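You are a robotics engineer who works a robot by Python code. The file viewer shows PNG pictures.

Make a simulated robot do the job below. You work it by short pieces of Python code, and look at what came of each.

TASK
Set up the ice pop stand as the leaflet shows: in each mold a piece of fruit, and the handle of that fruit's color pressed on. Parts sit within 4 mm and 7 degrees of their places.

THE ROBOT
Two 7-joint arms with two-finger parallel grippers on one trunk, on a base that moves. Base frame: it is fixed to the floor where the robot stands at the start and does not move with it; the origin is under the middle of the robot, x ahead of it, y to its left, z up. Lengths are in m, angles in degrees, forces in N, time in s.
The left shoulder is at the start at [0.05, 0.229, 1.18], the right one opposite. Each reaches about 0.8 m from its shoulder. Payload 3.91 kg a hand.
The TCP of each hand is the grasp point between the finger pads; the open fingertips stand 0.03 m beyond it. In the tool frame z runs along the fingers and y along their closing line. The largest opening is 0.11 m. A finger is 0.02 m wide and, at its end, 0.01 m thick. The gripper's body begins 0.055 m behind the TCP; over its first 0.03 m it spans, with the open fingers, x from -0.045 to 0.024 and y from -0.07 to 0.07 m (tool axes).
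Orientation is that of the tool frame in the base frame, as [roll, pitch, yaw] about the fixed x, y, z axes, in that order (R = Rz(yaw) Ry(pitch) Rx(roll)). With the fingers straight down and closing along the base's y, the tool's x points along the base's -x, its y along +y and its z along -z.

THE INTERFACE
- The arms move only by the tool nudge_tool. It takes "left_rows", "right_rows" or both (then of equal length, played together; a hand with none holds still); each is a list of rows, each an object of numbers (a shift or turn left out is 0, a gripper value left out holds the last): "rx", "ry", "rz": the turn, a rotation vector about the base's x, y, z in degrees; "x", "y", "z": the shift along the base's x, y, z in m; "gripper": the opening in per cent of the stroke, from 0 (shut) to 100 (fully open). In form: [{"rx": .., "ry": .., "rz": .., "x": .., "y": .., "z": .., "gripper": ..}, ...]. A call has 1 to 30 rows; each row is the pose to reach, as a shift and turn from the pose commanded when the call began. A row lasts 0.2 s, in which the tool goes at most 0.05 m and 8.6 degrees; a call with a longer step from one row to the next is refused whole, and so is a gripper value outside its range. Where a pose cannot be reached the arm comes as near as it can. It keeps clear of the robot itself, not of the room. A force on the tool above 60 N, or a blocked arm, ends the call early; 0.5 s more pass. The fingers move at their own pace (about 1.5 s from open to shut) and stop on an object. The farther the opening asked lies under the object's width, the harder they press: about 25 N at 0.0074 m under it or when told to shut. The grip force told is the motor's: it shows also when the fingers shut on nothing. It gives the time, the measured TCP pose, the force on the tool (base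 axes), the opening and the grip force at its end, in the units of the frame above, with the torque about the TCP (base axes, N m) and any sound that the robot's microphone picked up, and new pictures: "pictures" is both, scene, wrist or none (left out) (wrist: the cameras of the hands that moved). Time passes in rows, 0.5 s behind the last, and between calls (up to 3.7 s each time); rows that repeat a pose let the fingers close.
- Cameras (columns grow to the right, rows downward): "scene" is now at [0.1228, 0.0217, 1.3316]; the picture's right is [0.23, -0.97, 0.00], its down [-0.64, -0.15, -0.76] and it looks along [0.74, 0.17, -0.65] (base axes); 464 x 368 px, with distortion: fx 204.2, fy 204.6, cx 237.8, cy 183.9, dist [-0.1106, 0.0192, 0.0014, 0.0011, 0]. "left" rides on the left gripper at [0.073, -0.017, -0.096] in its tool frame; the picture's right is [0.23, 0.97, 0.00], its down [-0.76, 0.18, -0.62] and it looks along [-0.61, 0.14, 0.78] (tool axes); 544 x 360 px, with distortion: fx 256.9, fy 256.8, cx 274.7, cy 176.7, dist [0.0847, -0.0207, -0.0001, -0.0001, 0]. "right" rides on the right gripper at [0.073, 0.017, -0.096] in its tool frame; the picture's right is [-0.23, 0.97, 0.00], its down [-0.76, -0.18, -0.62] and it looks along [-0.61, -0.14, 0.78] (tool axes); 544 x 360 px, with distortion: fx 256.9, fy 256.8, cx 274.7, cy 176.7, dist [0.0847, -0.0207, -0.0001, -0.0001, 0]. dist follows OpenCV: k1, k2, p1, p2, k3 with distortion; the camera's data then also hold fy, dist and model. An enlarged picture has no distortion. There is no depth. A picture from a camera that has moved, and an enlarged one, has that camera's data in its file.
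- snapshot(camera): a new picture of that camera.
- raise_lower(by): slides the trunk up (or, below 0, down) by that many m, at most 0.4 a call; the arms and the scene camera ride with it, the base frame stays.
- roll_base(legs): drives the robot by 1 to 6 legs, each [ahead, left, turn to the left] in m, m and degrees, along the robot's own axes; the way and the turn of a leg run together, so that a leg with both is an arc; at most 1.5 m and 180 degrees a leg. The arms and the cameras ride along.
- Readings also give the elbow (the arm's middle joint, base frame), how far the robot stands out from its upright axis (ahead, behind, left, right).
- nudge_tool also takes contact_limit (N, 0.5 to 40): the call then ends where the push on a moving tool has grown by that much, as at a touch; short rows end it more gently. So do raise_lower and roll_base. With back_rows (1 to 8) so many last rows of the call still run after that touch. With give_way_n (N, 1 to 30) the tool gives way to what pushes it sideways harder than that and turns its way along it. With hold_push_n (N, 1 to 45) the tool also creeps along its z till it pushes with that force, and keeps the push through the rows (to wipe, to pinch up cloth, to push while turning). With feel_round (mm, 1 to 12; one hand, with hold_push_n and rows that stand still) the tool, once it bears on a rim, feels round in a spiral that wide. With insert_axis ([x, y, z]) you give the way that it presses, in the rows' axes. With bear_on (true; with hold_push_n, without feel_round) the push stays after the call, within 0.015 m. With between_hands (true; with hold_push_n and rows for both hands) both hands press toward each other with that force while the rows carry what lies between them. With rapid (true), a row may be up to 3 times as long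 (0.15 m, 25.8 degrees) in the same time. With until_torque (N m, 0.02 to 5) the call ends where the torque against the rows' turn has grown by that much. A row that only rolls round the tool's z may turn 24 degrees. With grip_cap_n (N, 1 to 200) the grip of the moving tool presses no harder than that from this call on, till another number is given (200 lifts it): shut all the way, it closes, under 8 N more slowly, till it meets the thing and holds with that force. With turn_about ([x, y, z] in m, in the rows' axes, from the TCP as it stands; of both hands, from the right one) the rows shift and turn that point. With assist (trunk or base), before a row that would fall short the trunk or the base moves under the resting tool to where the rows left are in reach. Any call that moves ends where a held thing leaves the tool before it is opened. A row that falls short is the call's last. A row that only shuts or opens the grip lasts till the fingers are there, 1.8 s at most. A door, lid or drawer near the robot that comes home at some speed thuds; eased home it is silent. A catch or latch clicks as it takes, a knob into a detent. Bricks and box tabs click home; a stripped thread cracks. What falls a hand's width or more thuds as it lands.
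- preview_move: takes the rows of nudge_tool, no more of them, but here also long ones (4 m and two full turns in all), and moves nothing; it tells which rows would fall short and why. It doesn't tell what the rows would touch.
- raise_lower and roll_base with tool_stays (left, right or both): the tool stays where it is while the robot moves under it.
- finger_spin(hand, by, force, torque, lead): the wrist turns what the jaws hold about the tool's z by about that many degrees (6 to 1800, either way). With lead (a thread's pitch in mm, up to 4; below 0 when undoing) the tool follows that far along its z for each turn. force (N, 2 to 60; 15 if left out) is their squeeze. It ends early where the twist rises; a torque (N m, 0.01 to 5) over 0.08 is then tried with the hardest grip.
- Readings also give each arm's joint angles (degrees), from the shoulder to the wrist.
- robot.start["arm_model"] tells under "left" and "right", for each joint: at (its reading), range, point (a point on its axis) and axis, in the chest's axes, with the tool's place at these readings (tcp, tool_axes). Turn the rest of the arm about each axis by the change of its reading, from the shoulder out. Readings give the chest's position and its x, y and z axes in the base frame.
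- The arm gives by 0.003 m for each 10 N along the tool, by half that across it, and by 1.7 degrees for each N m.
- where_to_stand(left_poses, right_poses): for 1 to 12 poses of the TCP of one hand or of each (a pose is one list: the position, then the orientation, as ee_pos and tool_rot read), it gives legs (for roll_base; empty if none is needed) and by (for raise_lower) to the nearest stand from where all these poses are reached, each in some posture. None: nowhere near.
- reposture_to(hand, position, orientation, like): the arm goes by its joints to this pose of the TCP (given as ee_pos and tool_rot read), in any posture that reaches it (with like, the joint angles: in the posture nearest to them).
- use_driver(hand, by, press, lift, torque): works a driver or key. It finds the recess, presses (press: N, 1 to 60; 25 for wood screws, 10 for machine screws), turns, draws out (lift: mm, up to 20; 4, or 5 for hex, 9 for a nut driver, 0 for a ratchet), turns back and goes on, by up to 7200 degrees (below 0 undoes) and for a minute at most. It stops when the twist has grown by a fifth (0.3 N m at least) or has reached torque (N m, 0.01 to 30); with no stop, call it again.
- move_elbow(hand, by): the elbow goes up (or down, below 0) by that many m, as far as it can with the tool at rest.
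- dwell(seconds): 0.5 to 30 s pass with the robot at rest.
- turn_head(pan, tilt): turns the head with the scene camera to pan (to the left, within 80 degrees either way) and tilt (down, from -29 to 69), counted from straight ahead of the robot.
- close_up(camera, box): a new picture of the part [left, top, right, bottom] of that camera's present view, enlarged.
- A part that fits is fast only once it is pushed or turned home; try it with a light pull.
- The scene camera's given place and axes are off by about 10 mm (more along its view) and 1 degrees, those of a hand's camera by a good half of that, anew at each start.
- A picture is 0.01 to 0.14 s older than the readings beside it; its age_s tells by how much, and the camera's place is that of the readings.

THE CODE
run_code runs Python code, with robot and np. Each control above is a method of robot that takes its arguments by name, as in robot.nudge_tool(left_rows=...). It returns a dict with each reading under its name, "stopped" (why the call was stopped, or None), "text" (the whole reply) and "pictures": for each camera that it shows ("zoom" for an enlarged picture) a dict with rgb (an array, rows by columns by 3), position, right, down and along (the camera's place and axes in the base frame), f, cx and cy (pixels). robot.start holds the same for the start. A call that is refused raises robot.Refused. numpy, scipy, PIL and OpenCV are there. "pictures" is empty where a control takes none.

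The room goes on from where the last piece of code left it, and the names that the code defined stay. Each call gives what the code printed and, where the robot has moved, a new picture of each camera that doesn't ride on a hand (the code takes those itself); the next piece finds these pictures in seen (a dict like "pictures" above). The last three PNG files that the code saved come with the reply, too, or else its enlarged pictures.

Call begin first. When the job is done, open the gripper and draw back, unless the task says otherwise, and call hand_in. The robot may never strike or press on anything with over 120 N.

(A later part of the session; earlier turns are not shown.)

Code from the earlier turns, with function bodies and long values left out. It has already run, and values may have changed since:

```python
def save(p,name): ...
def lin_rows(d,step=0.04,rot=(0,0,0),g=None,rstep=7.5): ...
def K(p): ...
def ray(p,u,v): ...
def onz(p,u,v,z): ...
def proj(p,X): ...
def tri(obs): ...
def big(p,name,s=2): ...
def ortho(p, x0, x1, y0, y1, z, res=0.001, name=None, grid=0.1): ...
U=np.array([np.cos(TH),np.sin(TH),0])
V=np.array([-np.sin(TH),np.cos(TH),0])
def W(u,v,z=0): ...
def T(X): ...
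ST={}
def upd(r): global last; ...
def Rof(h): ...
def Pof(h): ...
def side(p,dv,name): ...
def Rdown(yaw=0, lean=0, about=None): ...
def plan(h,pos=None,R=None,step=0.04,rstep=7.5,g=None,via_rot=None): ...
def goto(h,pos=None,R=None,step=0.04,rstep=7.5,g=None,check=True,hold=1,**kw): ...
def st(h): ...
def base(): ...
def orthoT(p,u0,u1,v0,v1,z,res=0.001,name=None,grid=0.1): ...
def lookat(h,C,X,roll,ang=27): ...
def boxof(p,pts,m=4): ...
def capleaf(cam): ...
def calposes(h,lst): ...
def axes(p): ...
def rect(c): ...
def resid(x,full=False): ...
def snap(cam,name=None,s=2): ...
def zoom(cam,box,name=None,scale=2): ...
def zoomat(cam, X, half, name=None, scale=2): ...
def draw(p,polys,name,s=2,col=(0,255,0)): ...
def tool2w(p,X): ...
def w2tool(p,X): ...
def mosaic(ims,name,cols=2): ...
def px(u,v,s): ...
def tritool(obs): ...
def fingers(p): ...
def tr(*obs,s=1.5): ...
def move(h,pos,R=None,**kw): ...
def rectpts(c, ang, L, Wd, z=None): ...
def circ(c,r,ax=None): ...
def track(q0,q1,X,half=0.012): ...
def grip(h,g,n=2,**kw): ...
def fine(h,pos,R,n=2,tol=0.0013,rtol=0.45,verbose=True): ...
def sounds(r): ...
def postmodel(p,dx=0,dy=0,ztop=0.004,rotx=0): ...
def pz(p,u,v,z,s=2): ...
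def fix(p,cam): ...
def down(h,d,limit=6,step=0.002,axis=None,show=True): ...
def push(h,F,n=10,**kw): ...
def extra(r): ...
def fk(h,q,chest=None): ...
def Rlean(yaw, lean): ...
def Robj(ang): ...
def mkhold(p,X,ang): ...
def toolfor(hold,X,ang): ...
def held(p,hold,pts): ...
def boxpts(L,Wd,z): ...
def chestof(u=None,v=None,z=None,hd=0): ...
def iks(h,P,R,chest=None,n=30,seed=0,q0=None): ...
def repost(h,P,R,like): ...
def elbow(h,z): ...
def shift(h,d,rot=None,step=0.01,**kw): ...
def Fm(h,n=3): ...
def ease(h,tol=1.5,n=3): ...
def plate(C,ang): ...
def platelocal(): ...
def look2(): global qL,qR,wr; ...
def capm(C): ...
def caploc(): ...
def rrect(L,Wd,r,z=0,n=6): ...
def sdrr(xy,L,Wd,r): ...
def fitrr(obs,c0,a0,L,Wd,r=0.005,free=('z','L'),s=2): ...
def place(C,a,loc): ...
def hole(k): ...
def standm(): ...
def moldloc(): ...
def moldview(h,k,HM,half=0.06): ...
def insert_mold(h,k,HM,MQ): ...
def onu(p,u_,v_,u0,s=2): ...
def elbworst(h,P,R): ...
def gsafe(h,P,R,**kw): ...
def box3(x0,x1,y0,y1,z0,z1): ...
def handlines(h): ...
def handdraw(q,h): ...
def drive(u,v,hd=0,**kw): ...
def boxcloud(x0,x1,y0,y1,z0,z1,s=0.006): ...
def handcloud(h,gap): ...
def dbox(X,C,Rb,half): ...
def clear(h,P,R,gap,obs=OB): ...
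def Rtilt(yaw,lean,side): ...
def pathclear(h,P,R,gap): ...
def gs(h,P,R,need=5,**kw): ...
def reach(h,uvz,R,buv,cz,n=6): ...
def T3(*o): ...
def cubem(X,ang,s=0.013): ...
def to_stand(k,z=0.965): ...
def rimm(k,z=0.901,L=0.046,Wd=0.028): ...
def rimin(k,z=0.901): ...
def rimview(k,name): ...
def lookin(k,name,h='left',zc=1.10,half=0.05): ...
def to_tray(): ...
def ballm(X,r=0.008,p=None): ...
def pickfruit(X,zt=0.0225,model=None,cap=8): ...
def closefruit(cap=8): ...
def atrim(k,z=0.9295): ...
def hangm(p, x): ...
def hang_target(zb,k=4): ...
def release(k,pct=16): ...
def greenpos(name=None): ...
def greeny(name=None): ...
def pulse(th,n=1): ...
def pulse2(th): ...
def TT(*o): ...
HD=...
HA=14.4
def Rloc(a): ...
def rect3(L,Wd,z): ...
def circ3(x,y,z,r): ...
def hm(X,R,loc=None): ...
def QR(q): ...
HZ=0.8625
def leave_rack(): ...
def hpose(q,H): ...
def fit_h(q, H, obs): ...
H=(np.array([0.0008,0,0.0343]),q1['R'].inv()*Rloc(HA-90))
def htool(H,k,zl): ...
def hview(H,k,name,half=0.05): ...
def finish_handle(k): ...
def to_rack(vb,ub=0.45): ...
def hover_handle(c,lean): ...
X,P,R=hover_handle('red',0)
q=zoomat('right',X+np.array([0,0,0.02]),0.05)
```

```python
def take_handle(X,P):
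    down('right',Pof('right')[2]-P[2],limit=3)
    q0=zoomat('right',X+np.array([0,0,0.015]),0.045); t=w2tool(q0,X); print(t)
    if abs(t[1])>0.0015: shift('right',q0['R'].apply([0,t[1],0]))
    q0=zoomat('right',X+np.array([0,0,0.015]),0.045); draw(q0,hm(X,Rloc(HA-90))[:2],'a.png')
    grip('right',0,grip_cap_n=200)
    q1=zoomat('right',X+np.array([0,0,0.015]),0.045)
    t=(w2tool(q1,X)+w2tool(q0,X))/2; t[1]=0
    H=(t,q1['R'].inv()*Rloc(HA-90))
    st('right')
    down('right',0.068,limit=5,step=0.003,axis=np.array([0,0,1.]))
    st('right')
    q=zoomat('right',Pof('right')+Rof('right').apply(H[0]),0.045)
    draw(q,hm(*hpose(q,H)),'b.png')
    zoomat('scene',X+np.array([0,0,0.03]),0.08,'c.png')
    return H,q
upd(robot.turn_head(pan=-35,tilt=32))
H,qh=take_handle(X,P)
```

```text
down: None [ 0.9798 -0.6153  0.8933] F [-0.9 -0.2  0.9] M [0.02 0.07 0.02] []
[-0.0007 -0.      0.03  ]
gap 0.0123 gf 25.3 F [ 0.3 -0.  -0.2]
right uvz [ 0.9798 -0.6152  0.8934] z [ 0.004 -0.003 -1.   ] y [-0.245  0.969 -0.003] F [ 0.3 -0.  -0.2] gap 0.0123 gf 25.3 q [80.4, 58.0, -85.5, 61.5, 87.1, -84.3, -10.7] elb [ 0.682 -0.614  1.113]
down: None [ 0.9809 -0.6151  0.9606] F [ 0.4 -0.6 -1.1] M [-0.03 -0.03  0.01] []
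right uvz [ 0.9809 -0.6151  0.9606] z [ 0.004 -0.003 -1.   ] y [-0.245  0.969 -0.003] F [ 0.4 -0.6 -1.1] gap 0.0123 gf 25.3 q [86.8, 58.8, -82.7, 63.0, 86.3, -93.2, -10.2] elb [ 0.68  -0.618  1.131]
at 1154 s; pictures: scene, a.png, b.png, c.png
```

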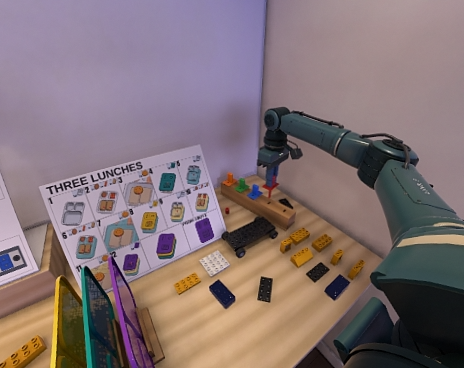

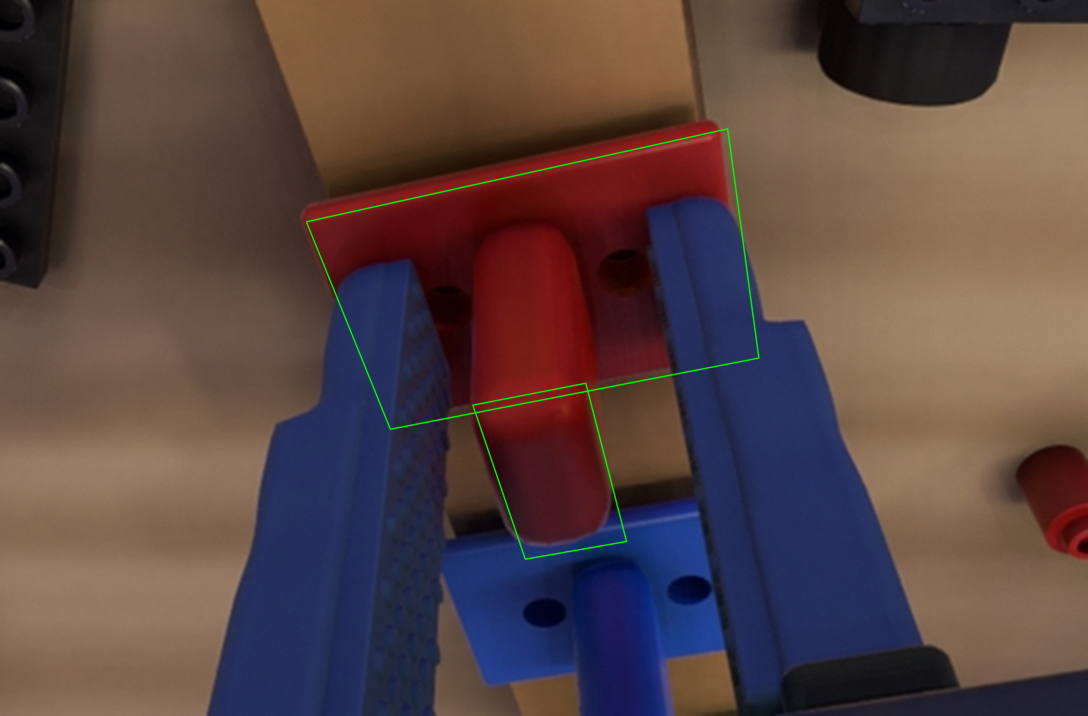

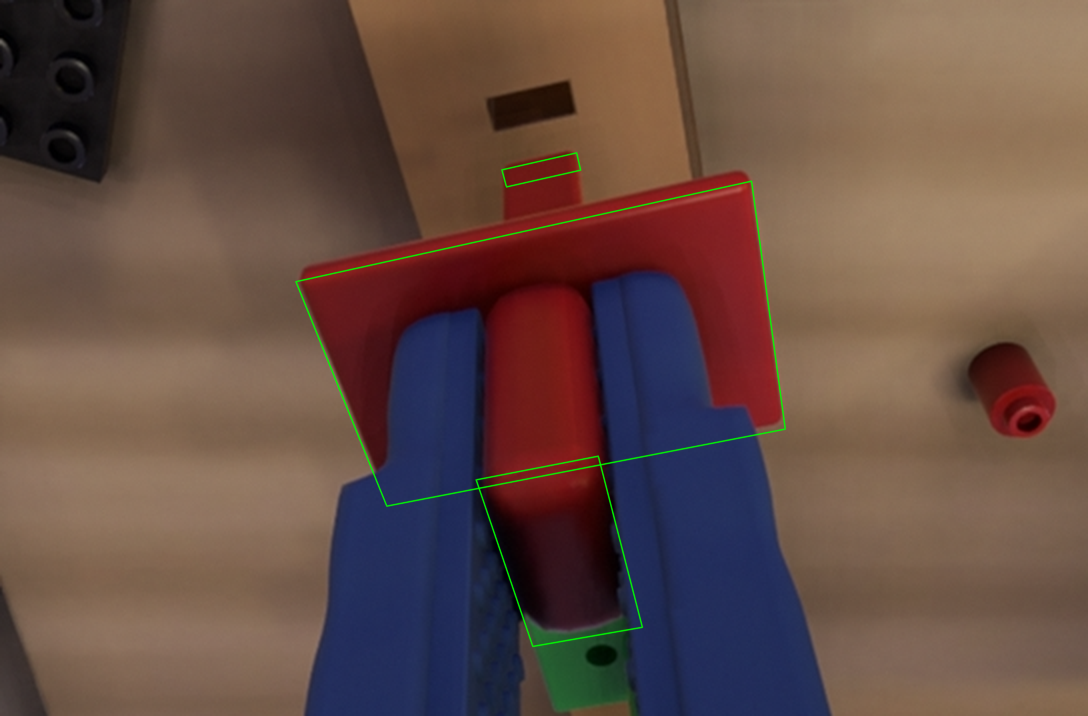

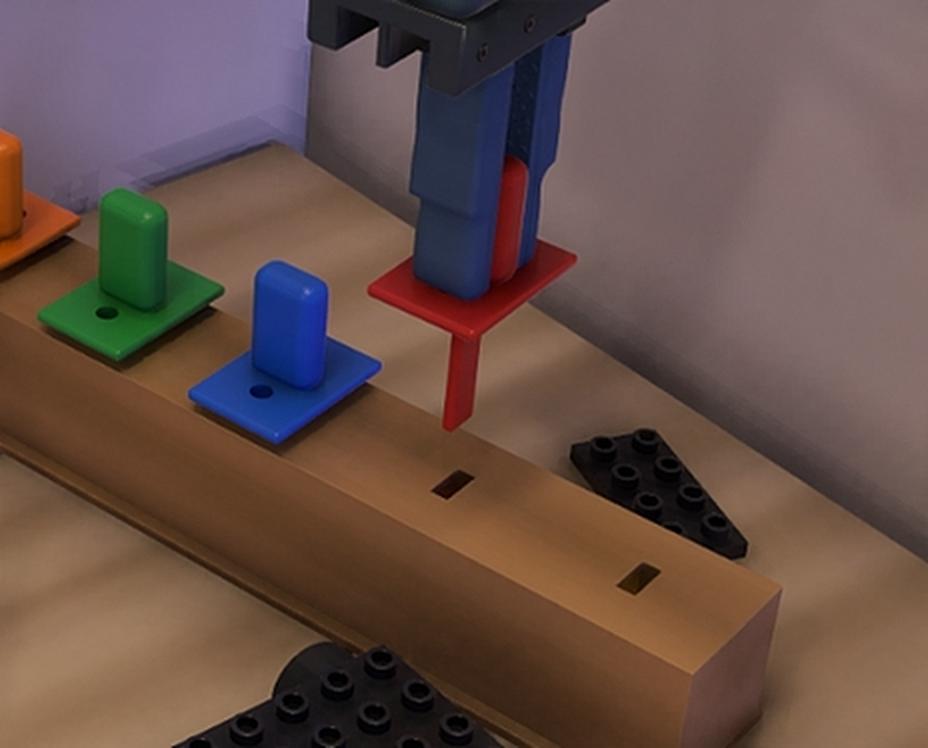

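```python
H=(H[0]+np.array([0.0011,0,0.0009]),H[1])
leave_rack()
upd(robot.turn_head(pan=0,tilt=40))
goto('left',W(0.67,0.56,1.03),Rlean(-90,30))
st('left')
P,R=htool(H,1,1.02)
goto('right',W(0.655,0.30,1.10),R)
goto('right',P,R)
P,R=htool(H,1,0.972)
move('right',P,R)
st('right')
q,e=hview(H,1,'a.png')
```

```text
{'leaflet': 151, 'handles': 86, 'wall': 215, 'side': 99}
reach 0.413 worst elbow v -0.647
err [-0.     -0.003  -0.0012]
right uvz [ 0.9    -0.503   1.0288] z [ 0.083  0.02  -0.996] y [-0.178  0.984  0.005] F [0.7 0.  0. ] gap 0.0123 gf 25.1 q [89.6, 69.8, -76.2, 101.6, 91.0, -98.5, 21.8] elb [ 0.63  -0.646  1.151]
{'leaflet': 162, 'handles': 150, 'wall': 301, 'side': 207}
reach 0.37 worst elbow v -0.648
err [ 0.0015 -0.0015  0.0041]
right uvz [ 0.8302 -0.233   1.0741] z [-0.001 -0.004 -1.   ] y [-0.172  0.985 -0.003] F [-0.7 -0.  -0.1] gap 0.0123 gf 25.2 q [102.0, 34.2, -81.1, 112.4, 105.4, -100.6, 70.6] elb [ 0.764 -0.519  1.202]
base uv [ 0.2736 -0.1345] hd 0.2 chest z 1.146 out [0.451, 0.295, 0.508, 0.448]
base uv [ 0.2731 -0.1344] hd 0.2 chest z 1.2026 out [0.451, 0.295, 0.508, 0.448]
base uv [0.2626 0.3344] hd 0.1 chest z 1.2014 out [0.451, 0.295, 0.507, 0.449]
left uvz [0.6703 0.5589 1.0293] z [ 0.003 -0.502 -0.865] y [1.    0.003 0.002] F [-0.   0.4  0.9] gap 0.0667 gf 0.0 q [79.8, 69.2, -79.6, 114.1, 109.1, -71.4, -48.5] elb [0.443 0.848 1.184]
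right uvz [0.6539 0.3863 1.0033] z [ 0.005  0.    -1.   ] y [-1.    -0.    -0.005] F [ 1.4  0.1 -0.5] gap 0.0123 gf 24.8 q [87.1, 7.7, -88.9, 95.9, 87.0, -91.0, -1.8] elb [0.625 0.085 1.186]
lid-hole [-0.0006  0.0011] z 0.9721 rot [-0.1 -0.2 -0.3]
at 1175 s; pictures: scene, a.png
```

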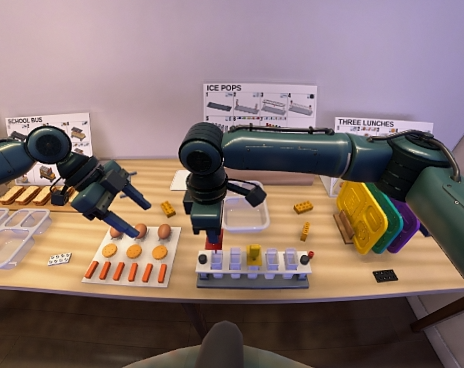

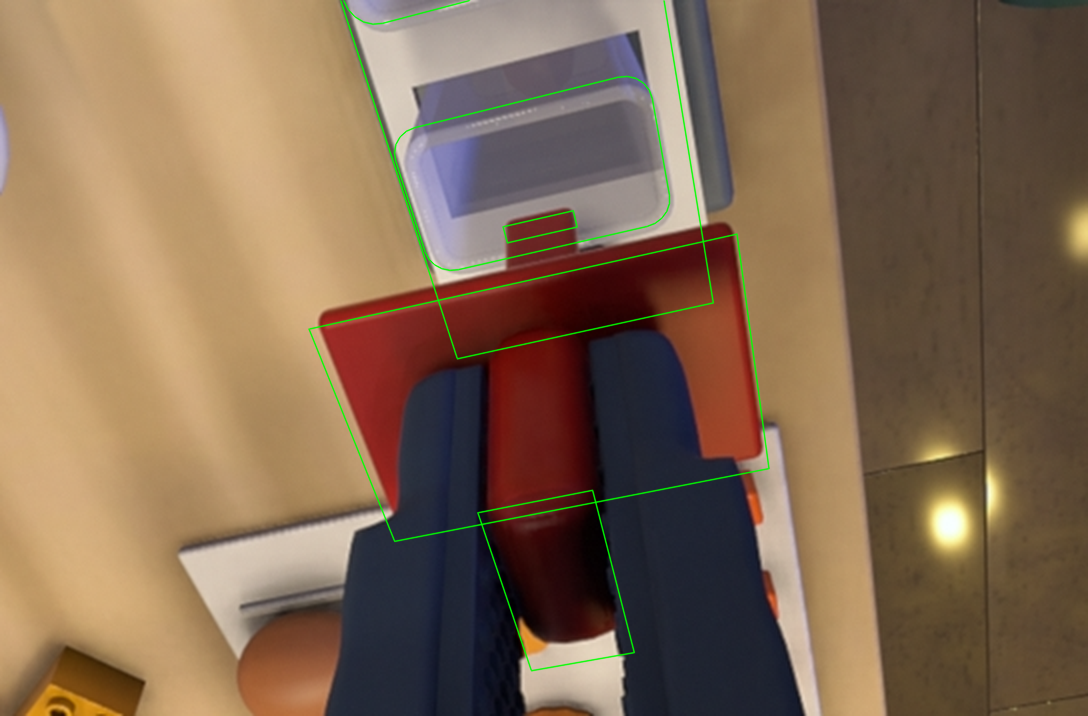

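```python
X,R=hpose(q,H)
ql=zoomat('left',X-np.array([0,0,0.02]),0.06); draw(ql,hm(X,R)+[rimm(1)],'b.png')
hs=zoomat('scene',X-np.array([0,0,0.02]),0.06); draw(hs,hm(X,R)+[rimm(1)],'c.png')
print(H[0])
qq=zoomat('right',Pof('right')+Rof('right').apply(H[0]),0.045)
draw(qq,hm(*hpose(qq,H)),'a.png')
```

```text
[0.0004 0.     0.031 ]
at 1175 s; pictures: b.png, c.png, a.png
```

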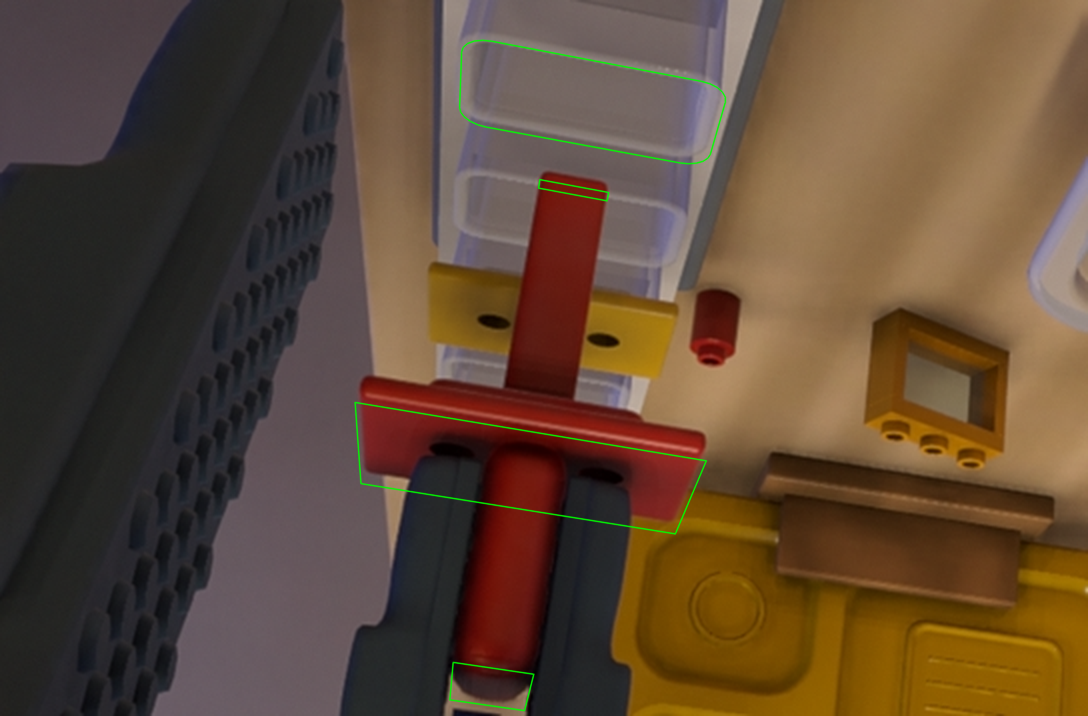

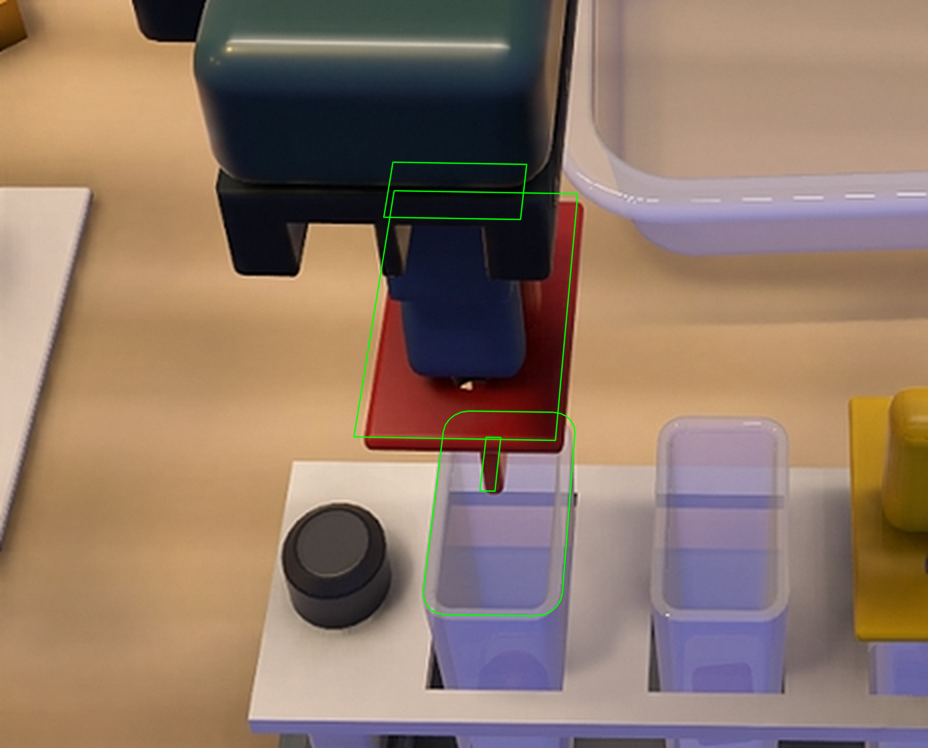

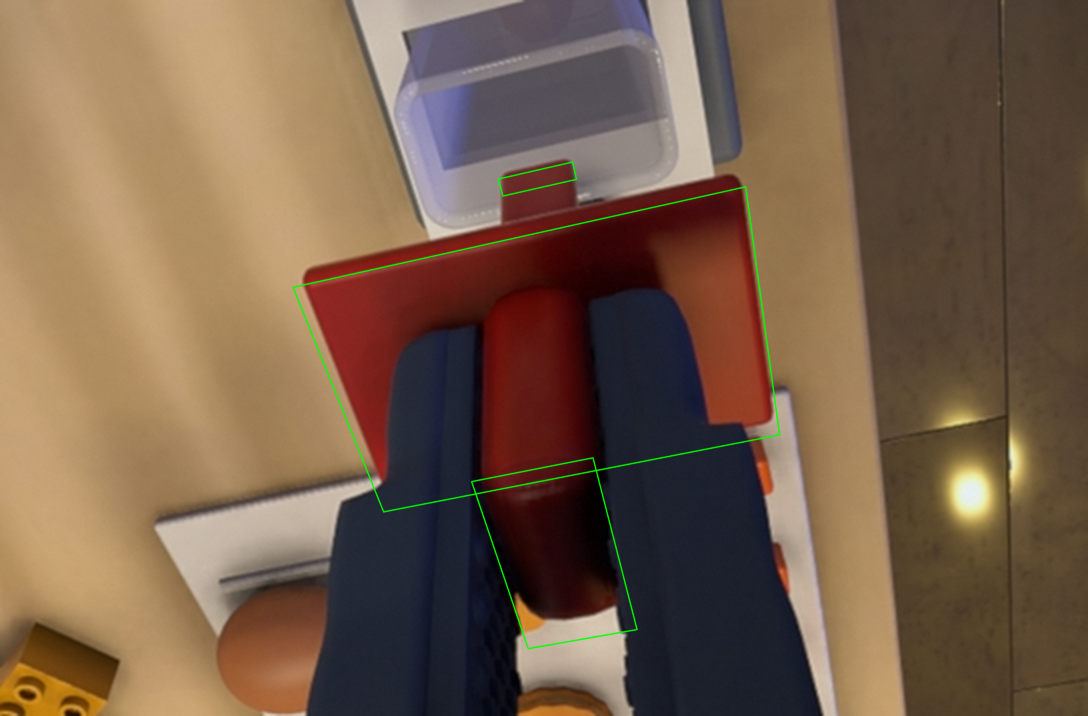

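```python
H=(np.array([0.0008,0,0.0335]),H[1])
def pre_press(H,k):
    q,e=hview(H,k,'a.png')
    X,R=hpose(q,H)
    down('right',X[2]-0.913,limit=3,step=0.003)
    q,e=hview(H,k,'a.png')
    X,R=hpose(q,H)
    ql=zoomat('left',hole(k)+np.array([0,0,0.03]),0.05)
    draw(ql,hm(X,R)[:1]+[rimm(k)],'b.png')
    hs=zoomat('scene',hole(k)+np.array([0,0,0.03]),0.06)
    draw(hs,hm(X,R)[:1]+[rimm(k)],'c.png')
    return e
e=pre_press(H,1)
```

```text
lid-hole [-0.0006  0.0007] z 0.9696 rot [-0.1 -0.2 -0.3]
down: None [0.6544 0.3858 0.9484] F [-0.2  0.  -0.4] M [0.   0.03 0.  ] []
lid-hole [-0.0006  0.0004] z 0.9138 rot [-0.1 -0.2 -0.2]
at 1179 s; pictures: scene, a.png, b.png, c.png
```

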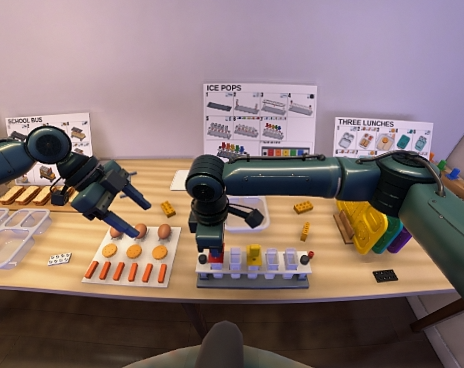

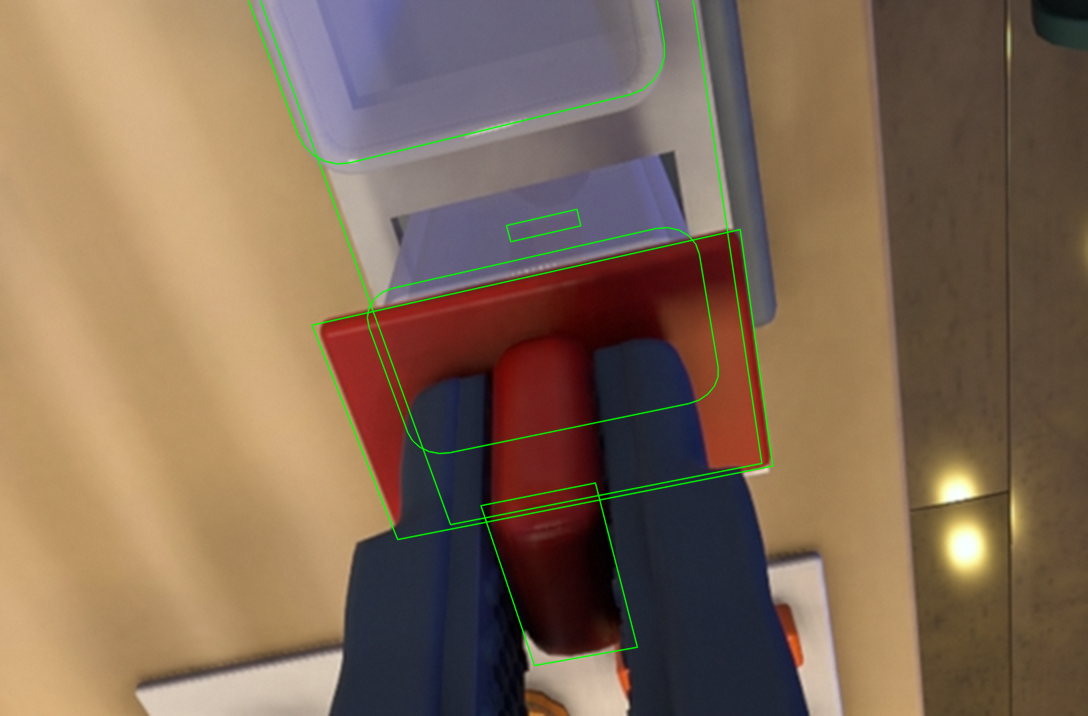

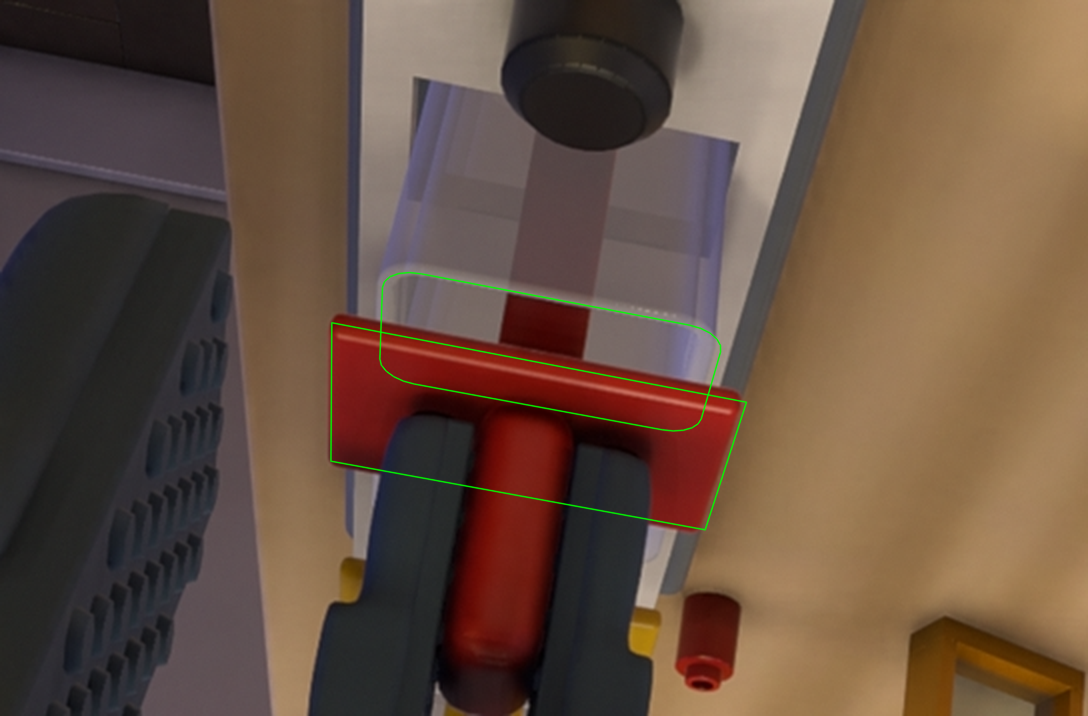

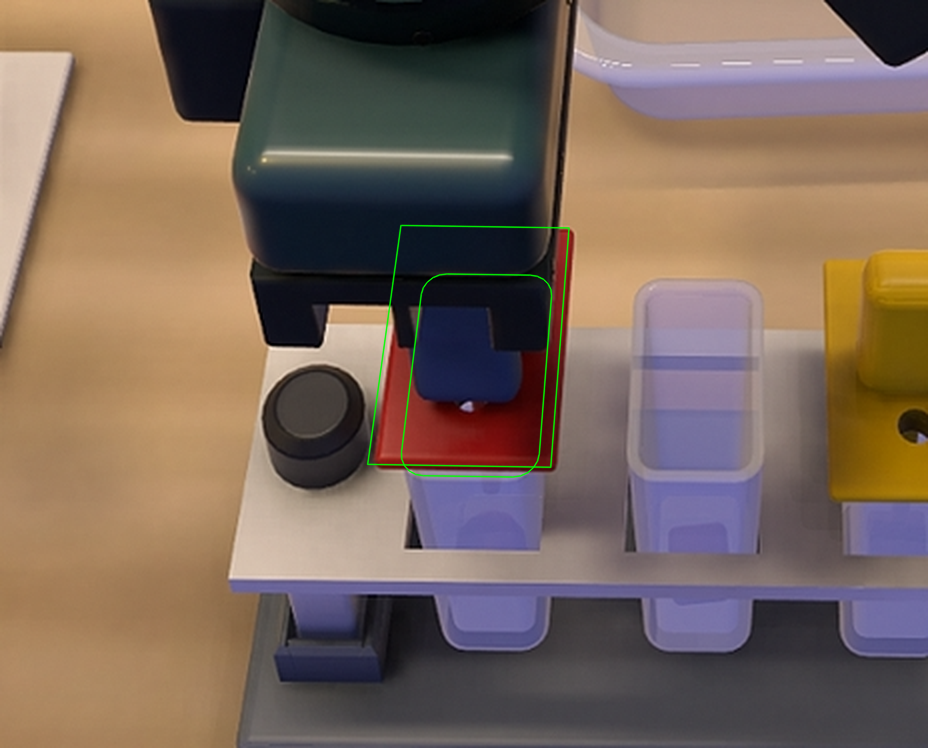

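```python
def press(H,k):
    ST.pop('heard',None)
    down('right',0.015,limit=5,step=0.001)
    hd=ST.get('heard'); print('heard',hd)
    q,e=hview(H,k,'a.png')
    st('right')
    return hd
hd=press(H,1)
if hd=='snap':
    finish_handle(1)
    shift('right',np.array([0,0,0.06]),step=0.02)
    goto('right',W(0.645,0.27,1.10),Rdown(10))
hs=zoomat('scene',hole(3)+np.array([0,0,0.02]),0.13,'b.png')
ql=zoomat('left',hole(1)+np.array([0,0,0.03]),0.05,'c.png')
```

```text
down: stopped in row 13 (right hand): the force on the tool changed by as much as was asked; the commanded pose now lies on the row's line, as far along as the tool got [0.6538 0.3842 0.9381] F [0.1 1.2 0.8] M [ 0.08 -0.    0.  ] ['heard: snap']
heard snap
lid-hole [-0.0012 -0.0007] z 0.9037 rot [ 0.4 -0.1 -0.2]
right uvz [0.6538 0.3842 0.9381] z [ 0.002  0.007 -1.   ] y [-1.    -0.003 -0.002] F [0.1 1.2 0.8] gap 0.0123 gf 25.0 q [80.6, 8.0, -93.7, 94.8, 80.1, -85.4, -2.5] elb [0.622 0.084 1.151]
push: None [0.6539 0.3839 0.9379] F [-0.4  0.2  9.9] M [0.05 0.02 0.03] gap 0.0123
    ['stops so far: 3']
sank 0.0002 None [-0.4, 0.2, 9.9]
 ease F [0.8 1.2 8.7] [0.6539 0.3838 0.9379]
 ease F [0.5 0.8 6.2] [0.6547 0.3837 0.9362]
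 ease F [0.2 1.3 3. ] [0.6547 0.3843 0.9367]
right uvz [0.6549 0.3844 0.9367] z [ 0.002  0.007 -1.   ] y [-1.    -0.002 -0.002] F [-0.2  0.1  1.1] gap 0.0123 gf 24.8 q [80.5, 8.1, -93.6, 94.7, 80.0, -85.6, -2.7] elb [0.619 0.083 1.151]
gap 0.0295 gf 0.0 F [-0.4  0.2  1.3]
down: None [0.6537 0.3829 0.9826] F [0.4 1.2 0.7] M [ 0.01 -0.01 -0.01] []
right uvz [0.6537 0.3829 0.9826] z [ 0.003  0.007 -1.   ] y [-1.    -0.002 -0.003] F [0.4 1.2 0.7] gap 0.0295 gf 0.1 q [84.3, 8.4, -89.6, 96.5, 84.1, -89.9, -1.8] elb [0.625 0.081 1.173]
err [ 0.0037  0.0008 -0.0004]
at 1194 s; pictures: scene, a.png, b.png, c.png
```

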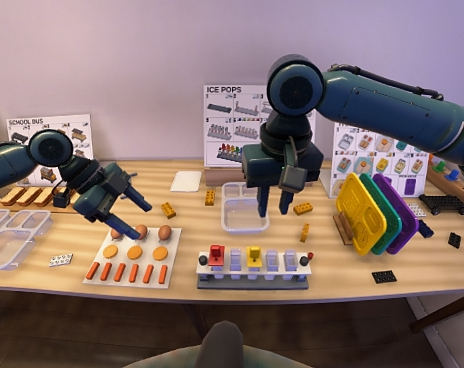

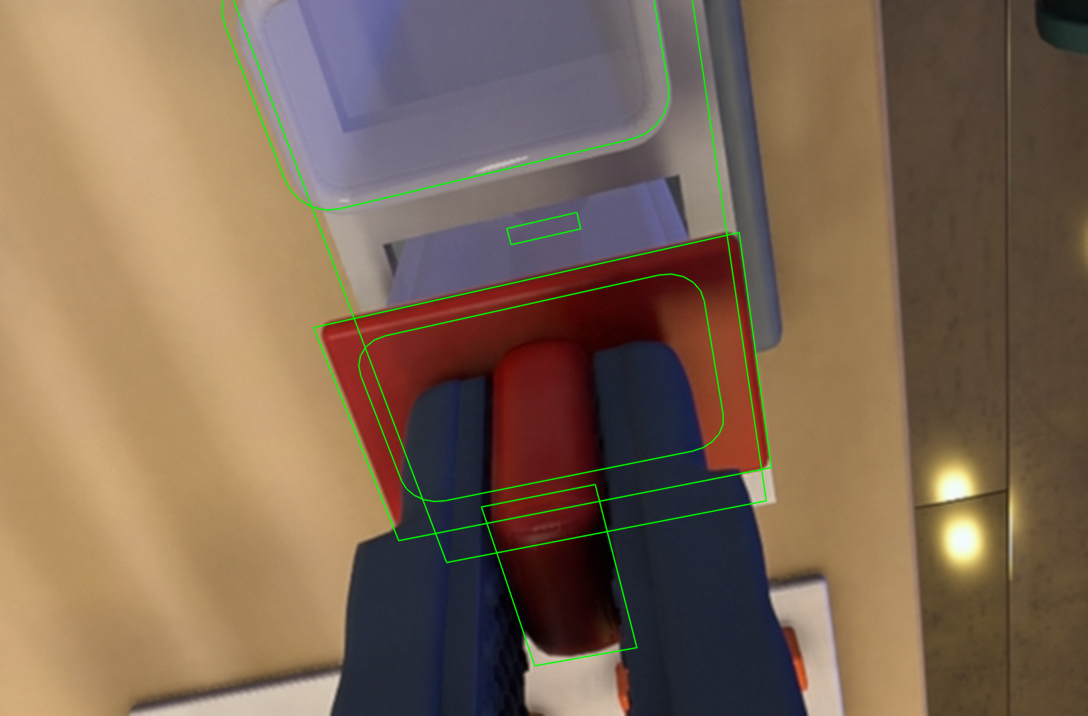

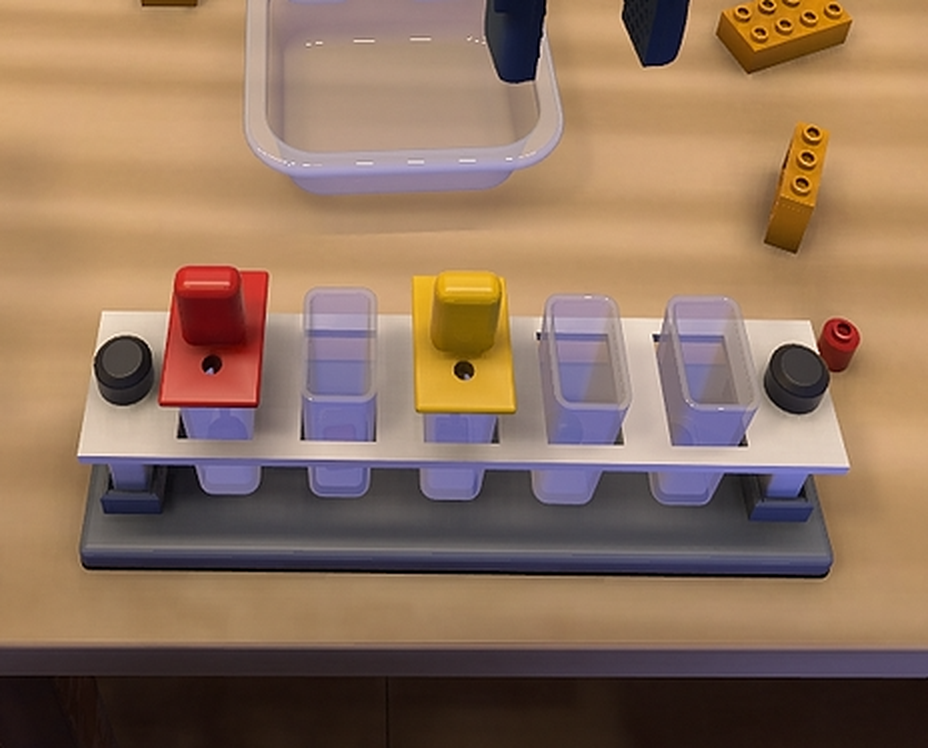

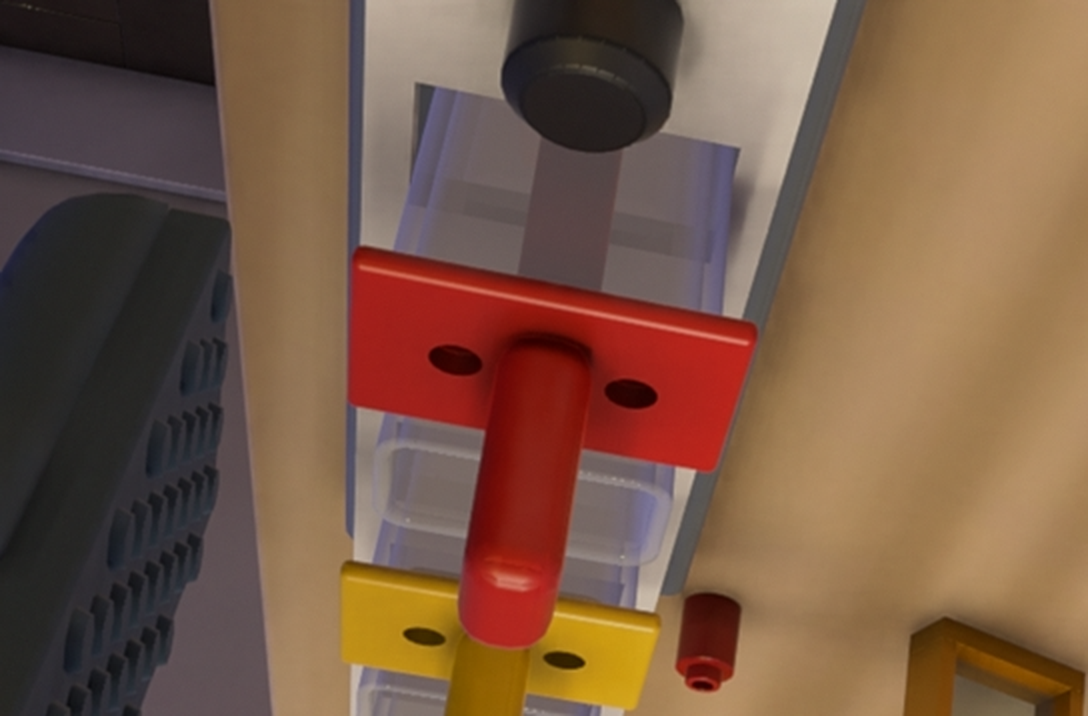

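```python
to_rack(-0.15)
upd(robot.turn_head(pan=-35,tilt=32))
X,P,R=hover_handle('blue',10); print(T(P))
gs('right',W(0.92,-0.52,1.00),Rlean(10,5))
gs('right',P+np.array([0,0,0.065]),R)
move('right',P+np.array([0,0,0.036]),R)
q=zoomat('right',X+np.array([0,0,0.02]),0.05)
draw(q,hm(X,Rloc(HA-90))[:2],'a.png')
print(w2tool(q,X)); st('right')
```

```text
err [-0.0027  0.0013  0.0007]
err [-0.0012 -0.0007  0.004 ]
base uv [ 0.2819 -0.1408] hd 0.0 chest z 1.2099 out [0.447, 0.295, 0.504, 0.432]
base uv [ 0.4504 -0.1507] hd 0.1 chest z 1.1393 out [0.447, 0.295, 0.504, 0.432]
left uvz [0.8365 0.0279 1.0896] z [ 0.003  0.006 -1.   ] y [0.864 0.503 0.005] F [ 0.3 -0.   0.5] gap 0.0667 gf 0.0 q [105.3, 46.8, -81.1, 113.7, 107.7, -104.0, 9.6] elb [0.715 0.289 1.204]
[ 1.0397 -0.6012  0.8983]
{'leaflet': 136, 'handles': 109, 'wall': 282, 'side': 190}
reach 0.43 worst elbow v -0.659
err [ 0.0021 -0.0029  0.001 ]
right uvz [ 0.9221 -0.5229  1.001 ] z [ 0.08   0.016 -0.997] y [-0.172  0.985  0.002] F [ 0.3  0.1 -0.1] gap 0.0295 gf 0.1 q [90.3, 67.3, -81.2, 97.3, 89.6, -94.6, 20.3] elb [ 0.642 -0.657  1.141]
{'leaflet': 113, 'handles': 48, 'wall': 166, 'side': 105}
reach 0.556 worst elbow v -0.657
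err [-0.0038  0.0048 -0.0039]
right uvz [ 1.0358 -0.5963  0.9594] z [ 0.171  0.041 -0.984] y [-0.25   0.968 -0.003] F [-0.8 -0.5 -0.3] gap 0.0295 gf 0.0 q [85.6, 53.1, -80.6, 59.2, 86.1, -83.6, -8.5] elb [ 0.706 -0.615  1.133]
err [ 0.0024 -0.001   0.0025]
[ 0.0089 -0.0005  0.0717]
right uvz [ 1.0376 -0.6017  0.9346] z [ 0.164  0.045 -0.985] y [-0.246  0.969  0.003] F [-0.7  0.4 -0.1] gap 0.0295 gf 0.0 q [82.7, 52.5, -80.4, 56.9, 86.2, -81.1, -10.2] elb [ 0.707 -0.614  1.121]
at 1211 s; pictures: scene, a.png
```

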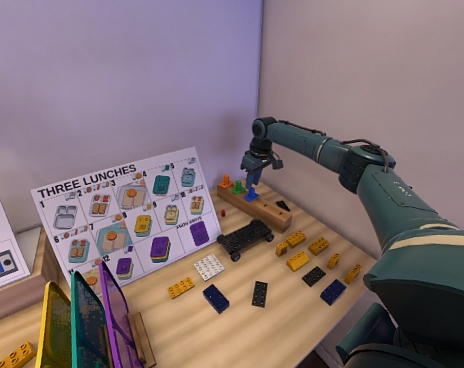

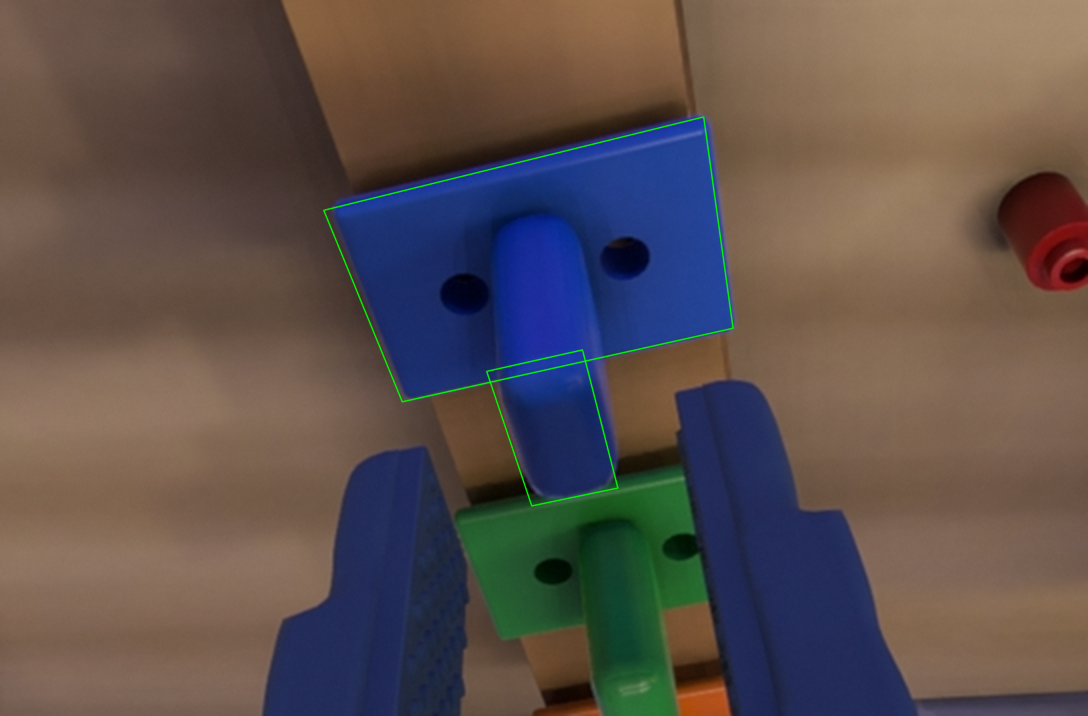

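```python
shift('right',0.0012*U)
H,qh=take_handle(X,P+np.array([0,0,0.001]))
print(H[0])
```

```text
down: None [ 1.0403 -0.6005  0.9006] F [-0.1  0.  -1.2] M [-0.02  0.    0.02] []
[ 0.0052 -0.0006  0.0372]
gap 0.0123 gf 25.4 F [ 0.1 -0.8  0. ]
right uvz [ 1.0399 -0.6005  0.9007] z [ 0.174  0.04  -0.984] y [-0.245  0.97  -0.003] F [ 0.1 -0.8  0. ] gap 0.0123 gf 25.4 q [81.7, 52.1, -85.1, 56.3, 88.3, -75.8, -10.3] elb [ 0.71  -0.611  1.11 ]
down: None [ 1.0389 -0.6003  0.9669] F [-0.  -0.2  0.3] M [-0.01 -0.01  0.02] []
right uvz [ 1.0389 -0.6003  0.9669] z [ 0.174  0.042 -0.984] y [-0.245  0.97  -0.002] F [-0.  -0.2  0.3] gap 0.0123 gf 25.0 q [88.1, 52.8, -82.6, 57.7, 87.4, -84.3, -9.5] elb [ 0.71  -0.615  1.135]
[0.005  0.     0.0376]
at 1222 s; pictures: scene, a.png, b.png, c.png
```

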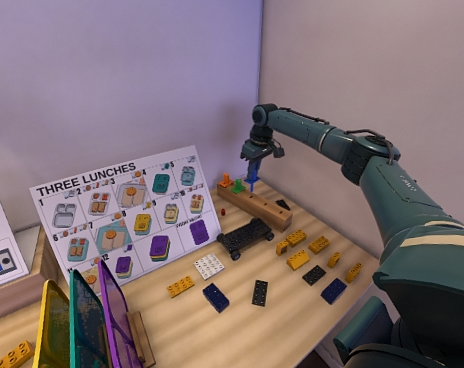

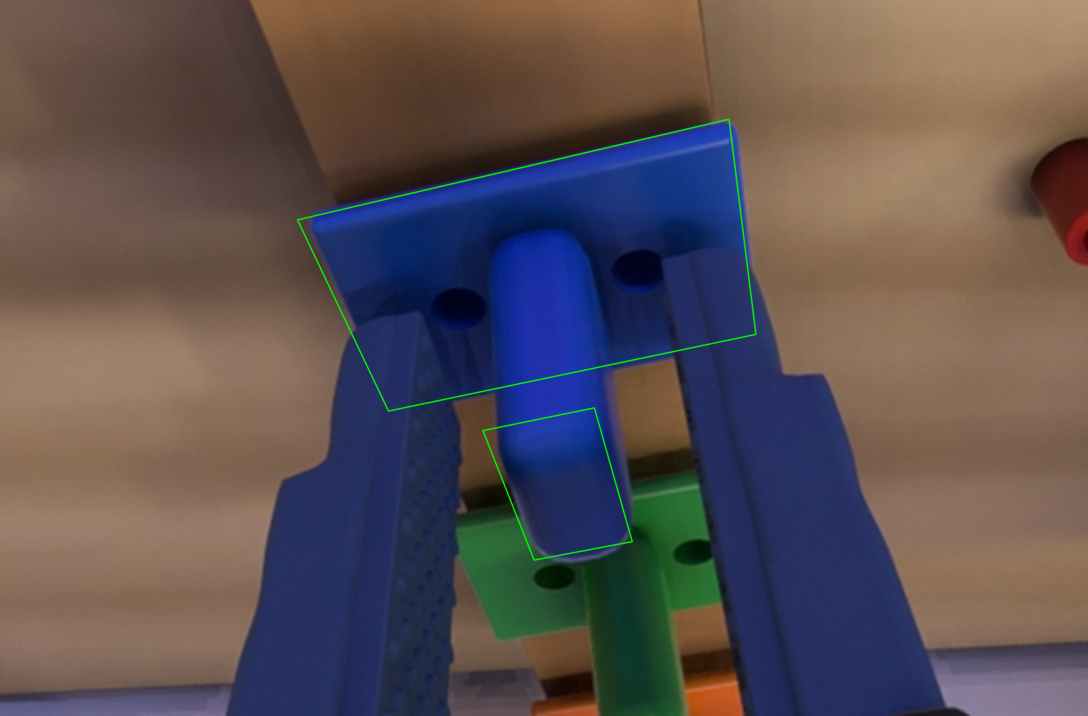

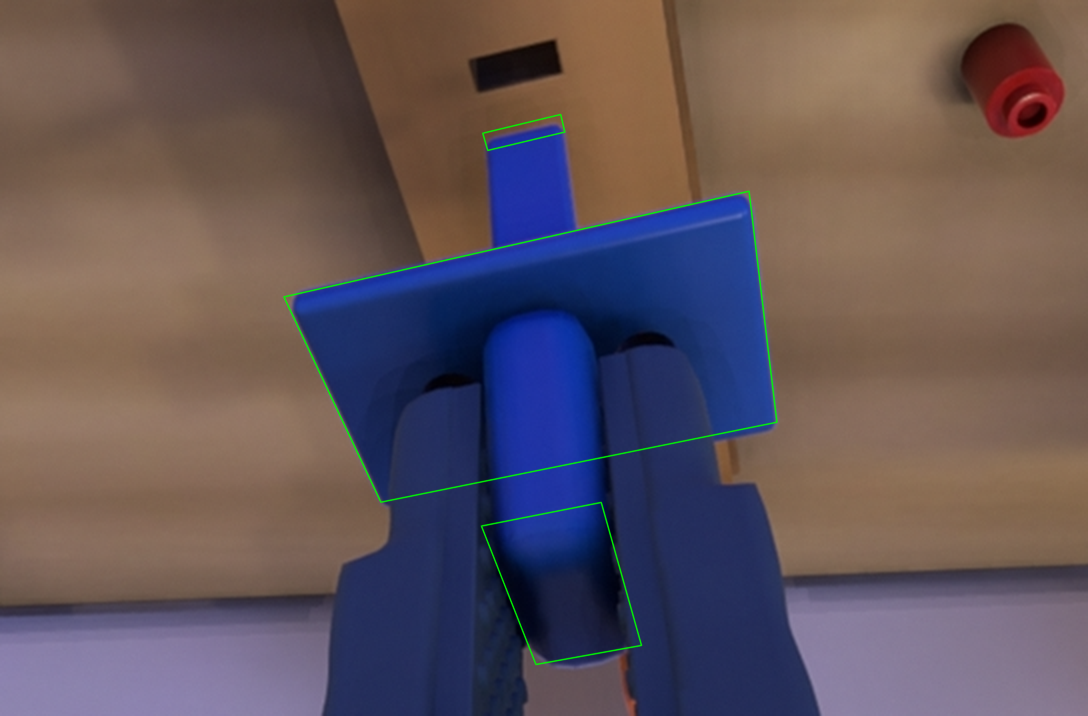

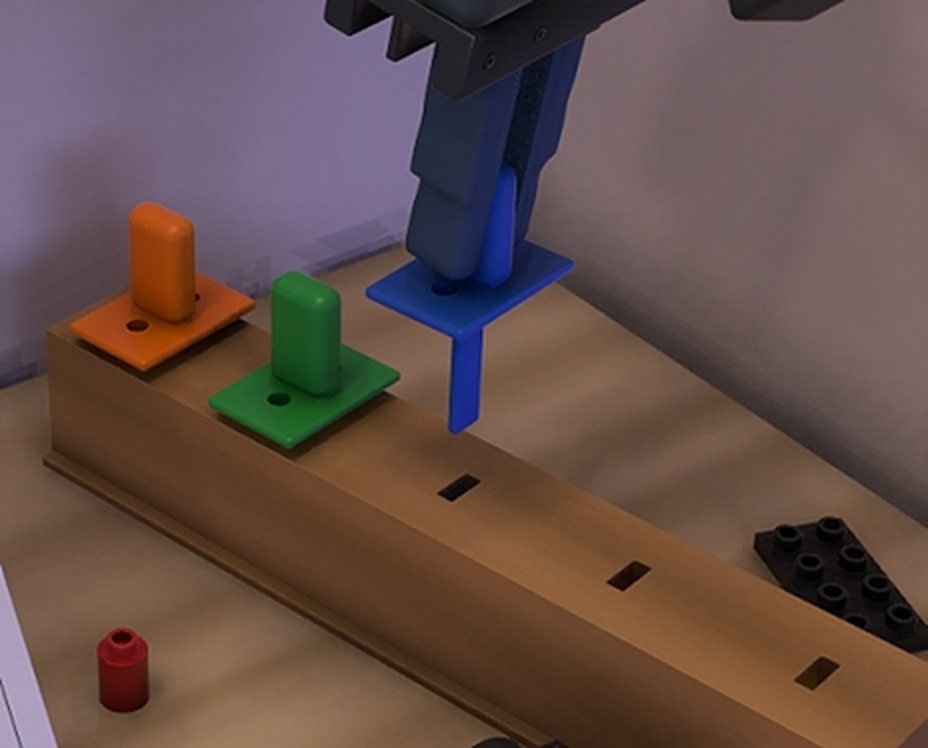

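```python
def deliver(H,k):
    upd(robot.turn_head(pan=0,tilt=40))
    goto('left',W(0.67,0.52,1.04),Rlean(-90,35))
    P,R=htool(H,k,1.03)
    goto('right',P+np.array([0,0,0.03]),R)
    P,R=htool(H,k,0.972)
    move('right',P,R)
    st('right')
    q,e=hview(H,k,'a.png')
    X,R=hpose(q,H)
    ql=zoomat('left',X-np.array([0,0,0.02]),0.06); draw(ql,hm(X,R)+[rimm(k)],'b.png')
    hs=zoomat('scene',X-np.array([0,0,0.02]),0.06); draw(hs,hm(X,R)+[rimm(k)],'c.png')
leave_rack()
deliver(H,5)
```

```text
{'leaflet': 128, 'handles': 93, 'wall': 169, 'side': 104}
reach 0.408 worst elbow v -0.662
right uvz [ 0.9014 -0.4991  1.0306] z [ 0.078  0.017 -0.997] y [-0.174  0.985  0.003] F [ 0.6  0.2 -1.3] gap 0.0123 gf 24.8 q [90.6, 67.7, -77.3, 103.3, 91.5, -98.7, 25.7] elb [ 0.641 -0.66   1.152]
{'leaflet': 160, 'handles': 154, 'wall': 300, 'side': 211}
reach 0.376 worst elbow v -0.659
err [ 0.0027  0.0013 -0.0008]
right uvz [ 0.8376 -0.2473  1.0692] z [ 0.006  0.005 -1.   ] y [-0.172  0.985  0.003] F [0.4 0.2 0.3] gap 0.0123 gf 24.6 q [100.1, 33.7, -80.1, 111.8, 103.4, -100.8, 70.3] elb [ 0.765 -0.535  1.199]
base uv [ 0.2632 -0.1529] hd 0.0 chest z 1.1459 out [0.446, 0.295, 0.505, 0.447]
base uv [ 0.2627 -0.1529] hd 0.0 chest z 1.2047 out [0.447, 0.295, 0.505, 0.447]
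base uv [0.263  0.3313] hd -0.1 chest z 1.205 out [0.447, 0.295, 0.505, 0.447]
err [ 0.0015  0.0009 -0.0027]
right uvz [0.6546 0.2002 1.0105] z [ 0.006  0.172 -0.985] y [-1.     0.004 -0.005] F [-0.3  0.8  0. ] gap 0.0123 gf 25.0 q [79.4, 45.8, -79.7, 118.6, 87.5, -86.4, -17.8] elb [ 0.543 -0.11   1.167]
lid-hole [-0.      0.0008] z 0.9731 rot [-0.3 -0.1 -0.5]
at 1243 s; pictures: scene, a.png, b.png, c.png
```

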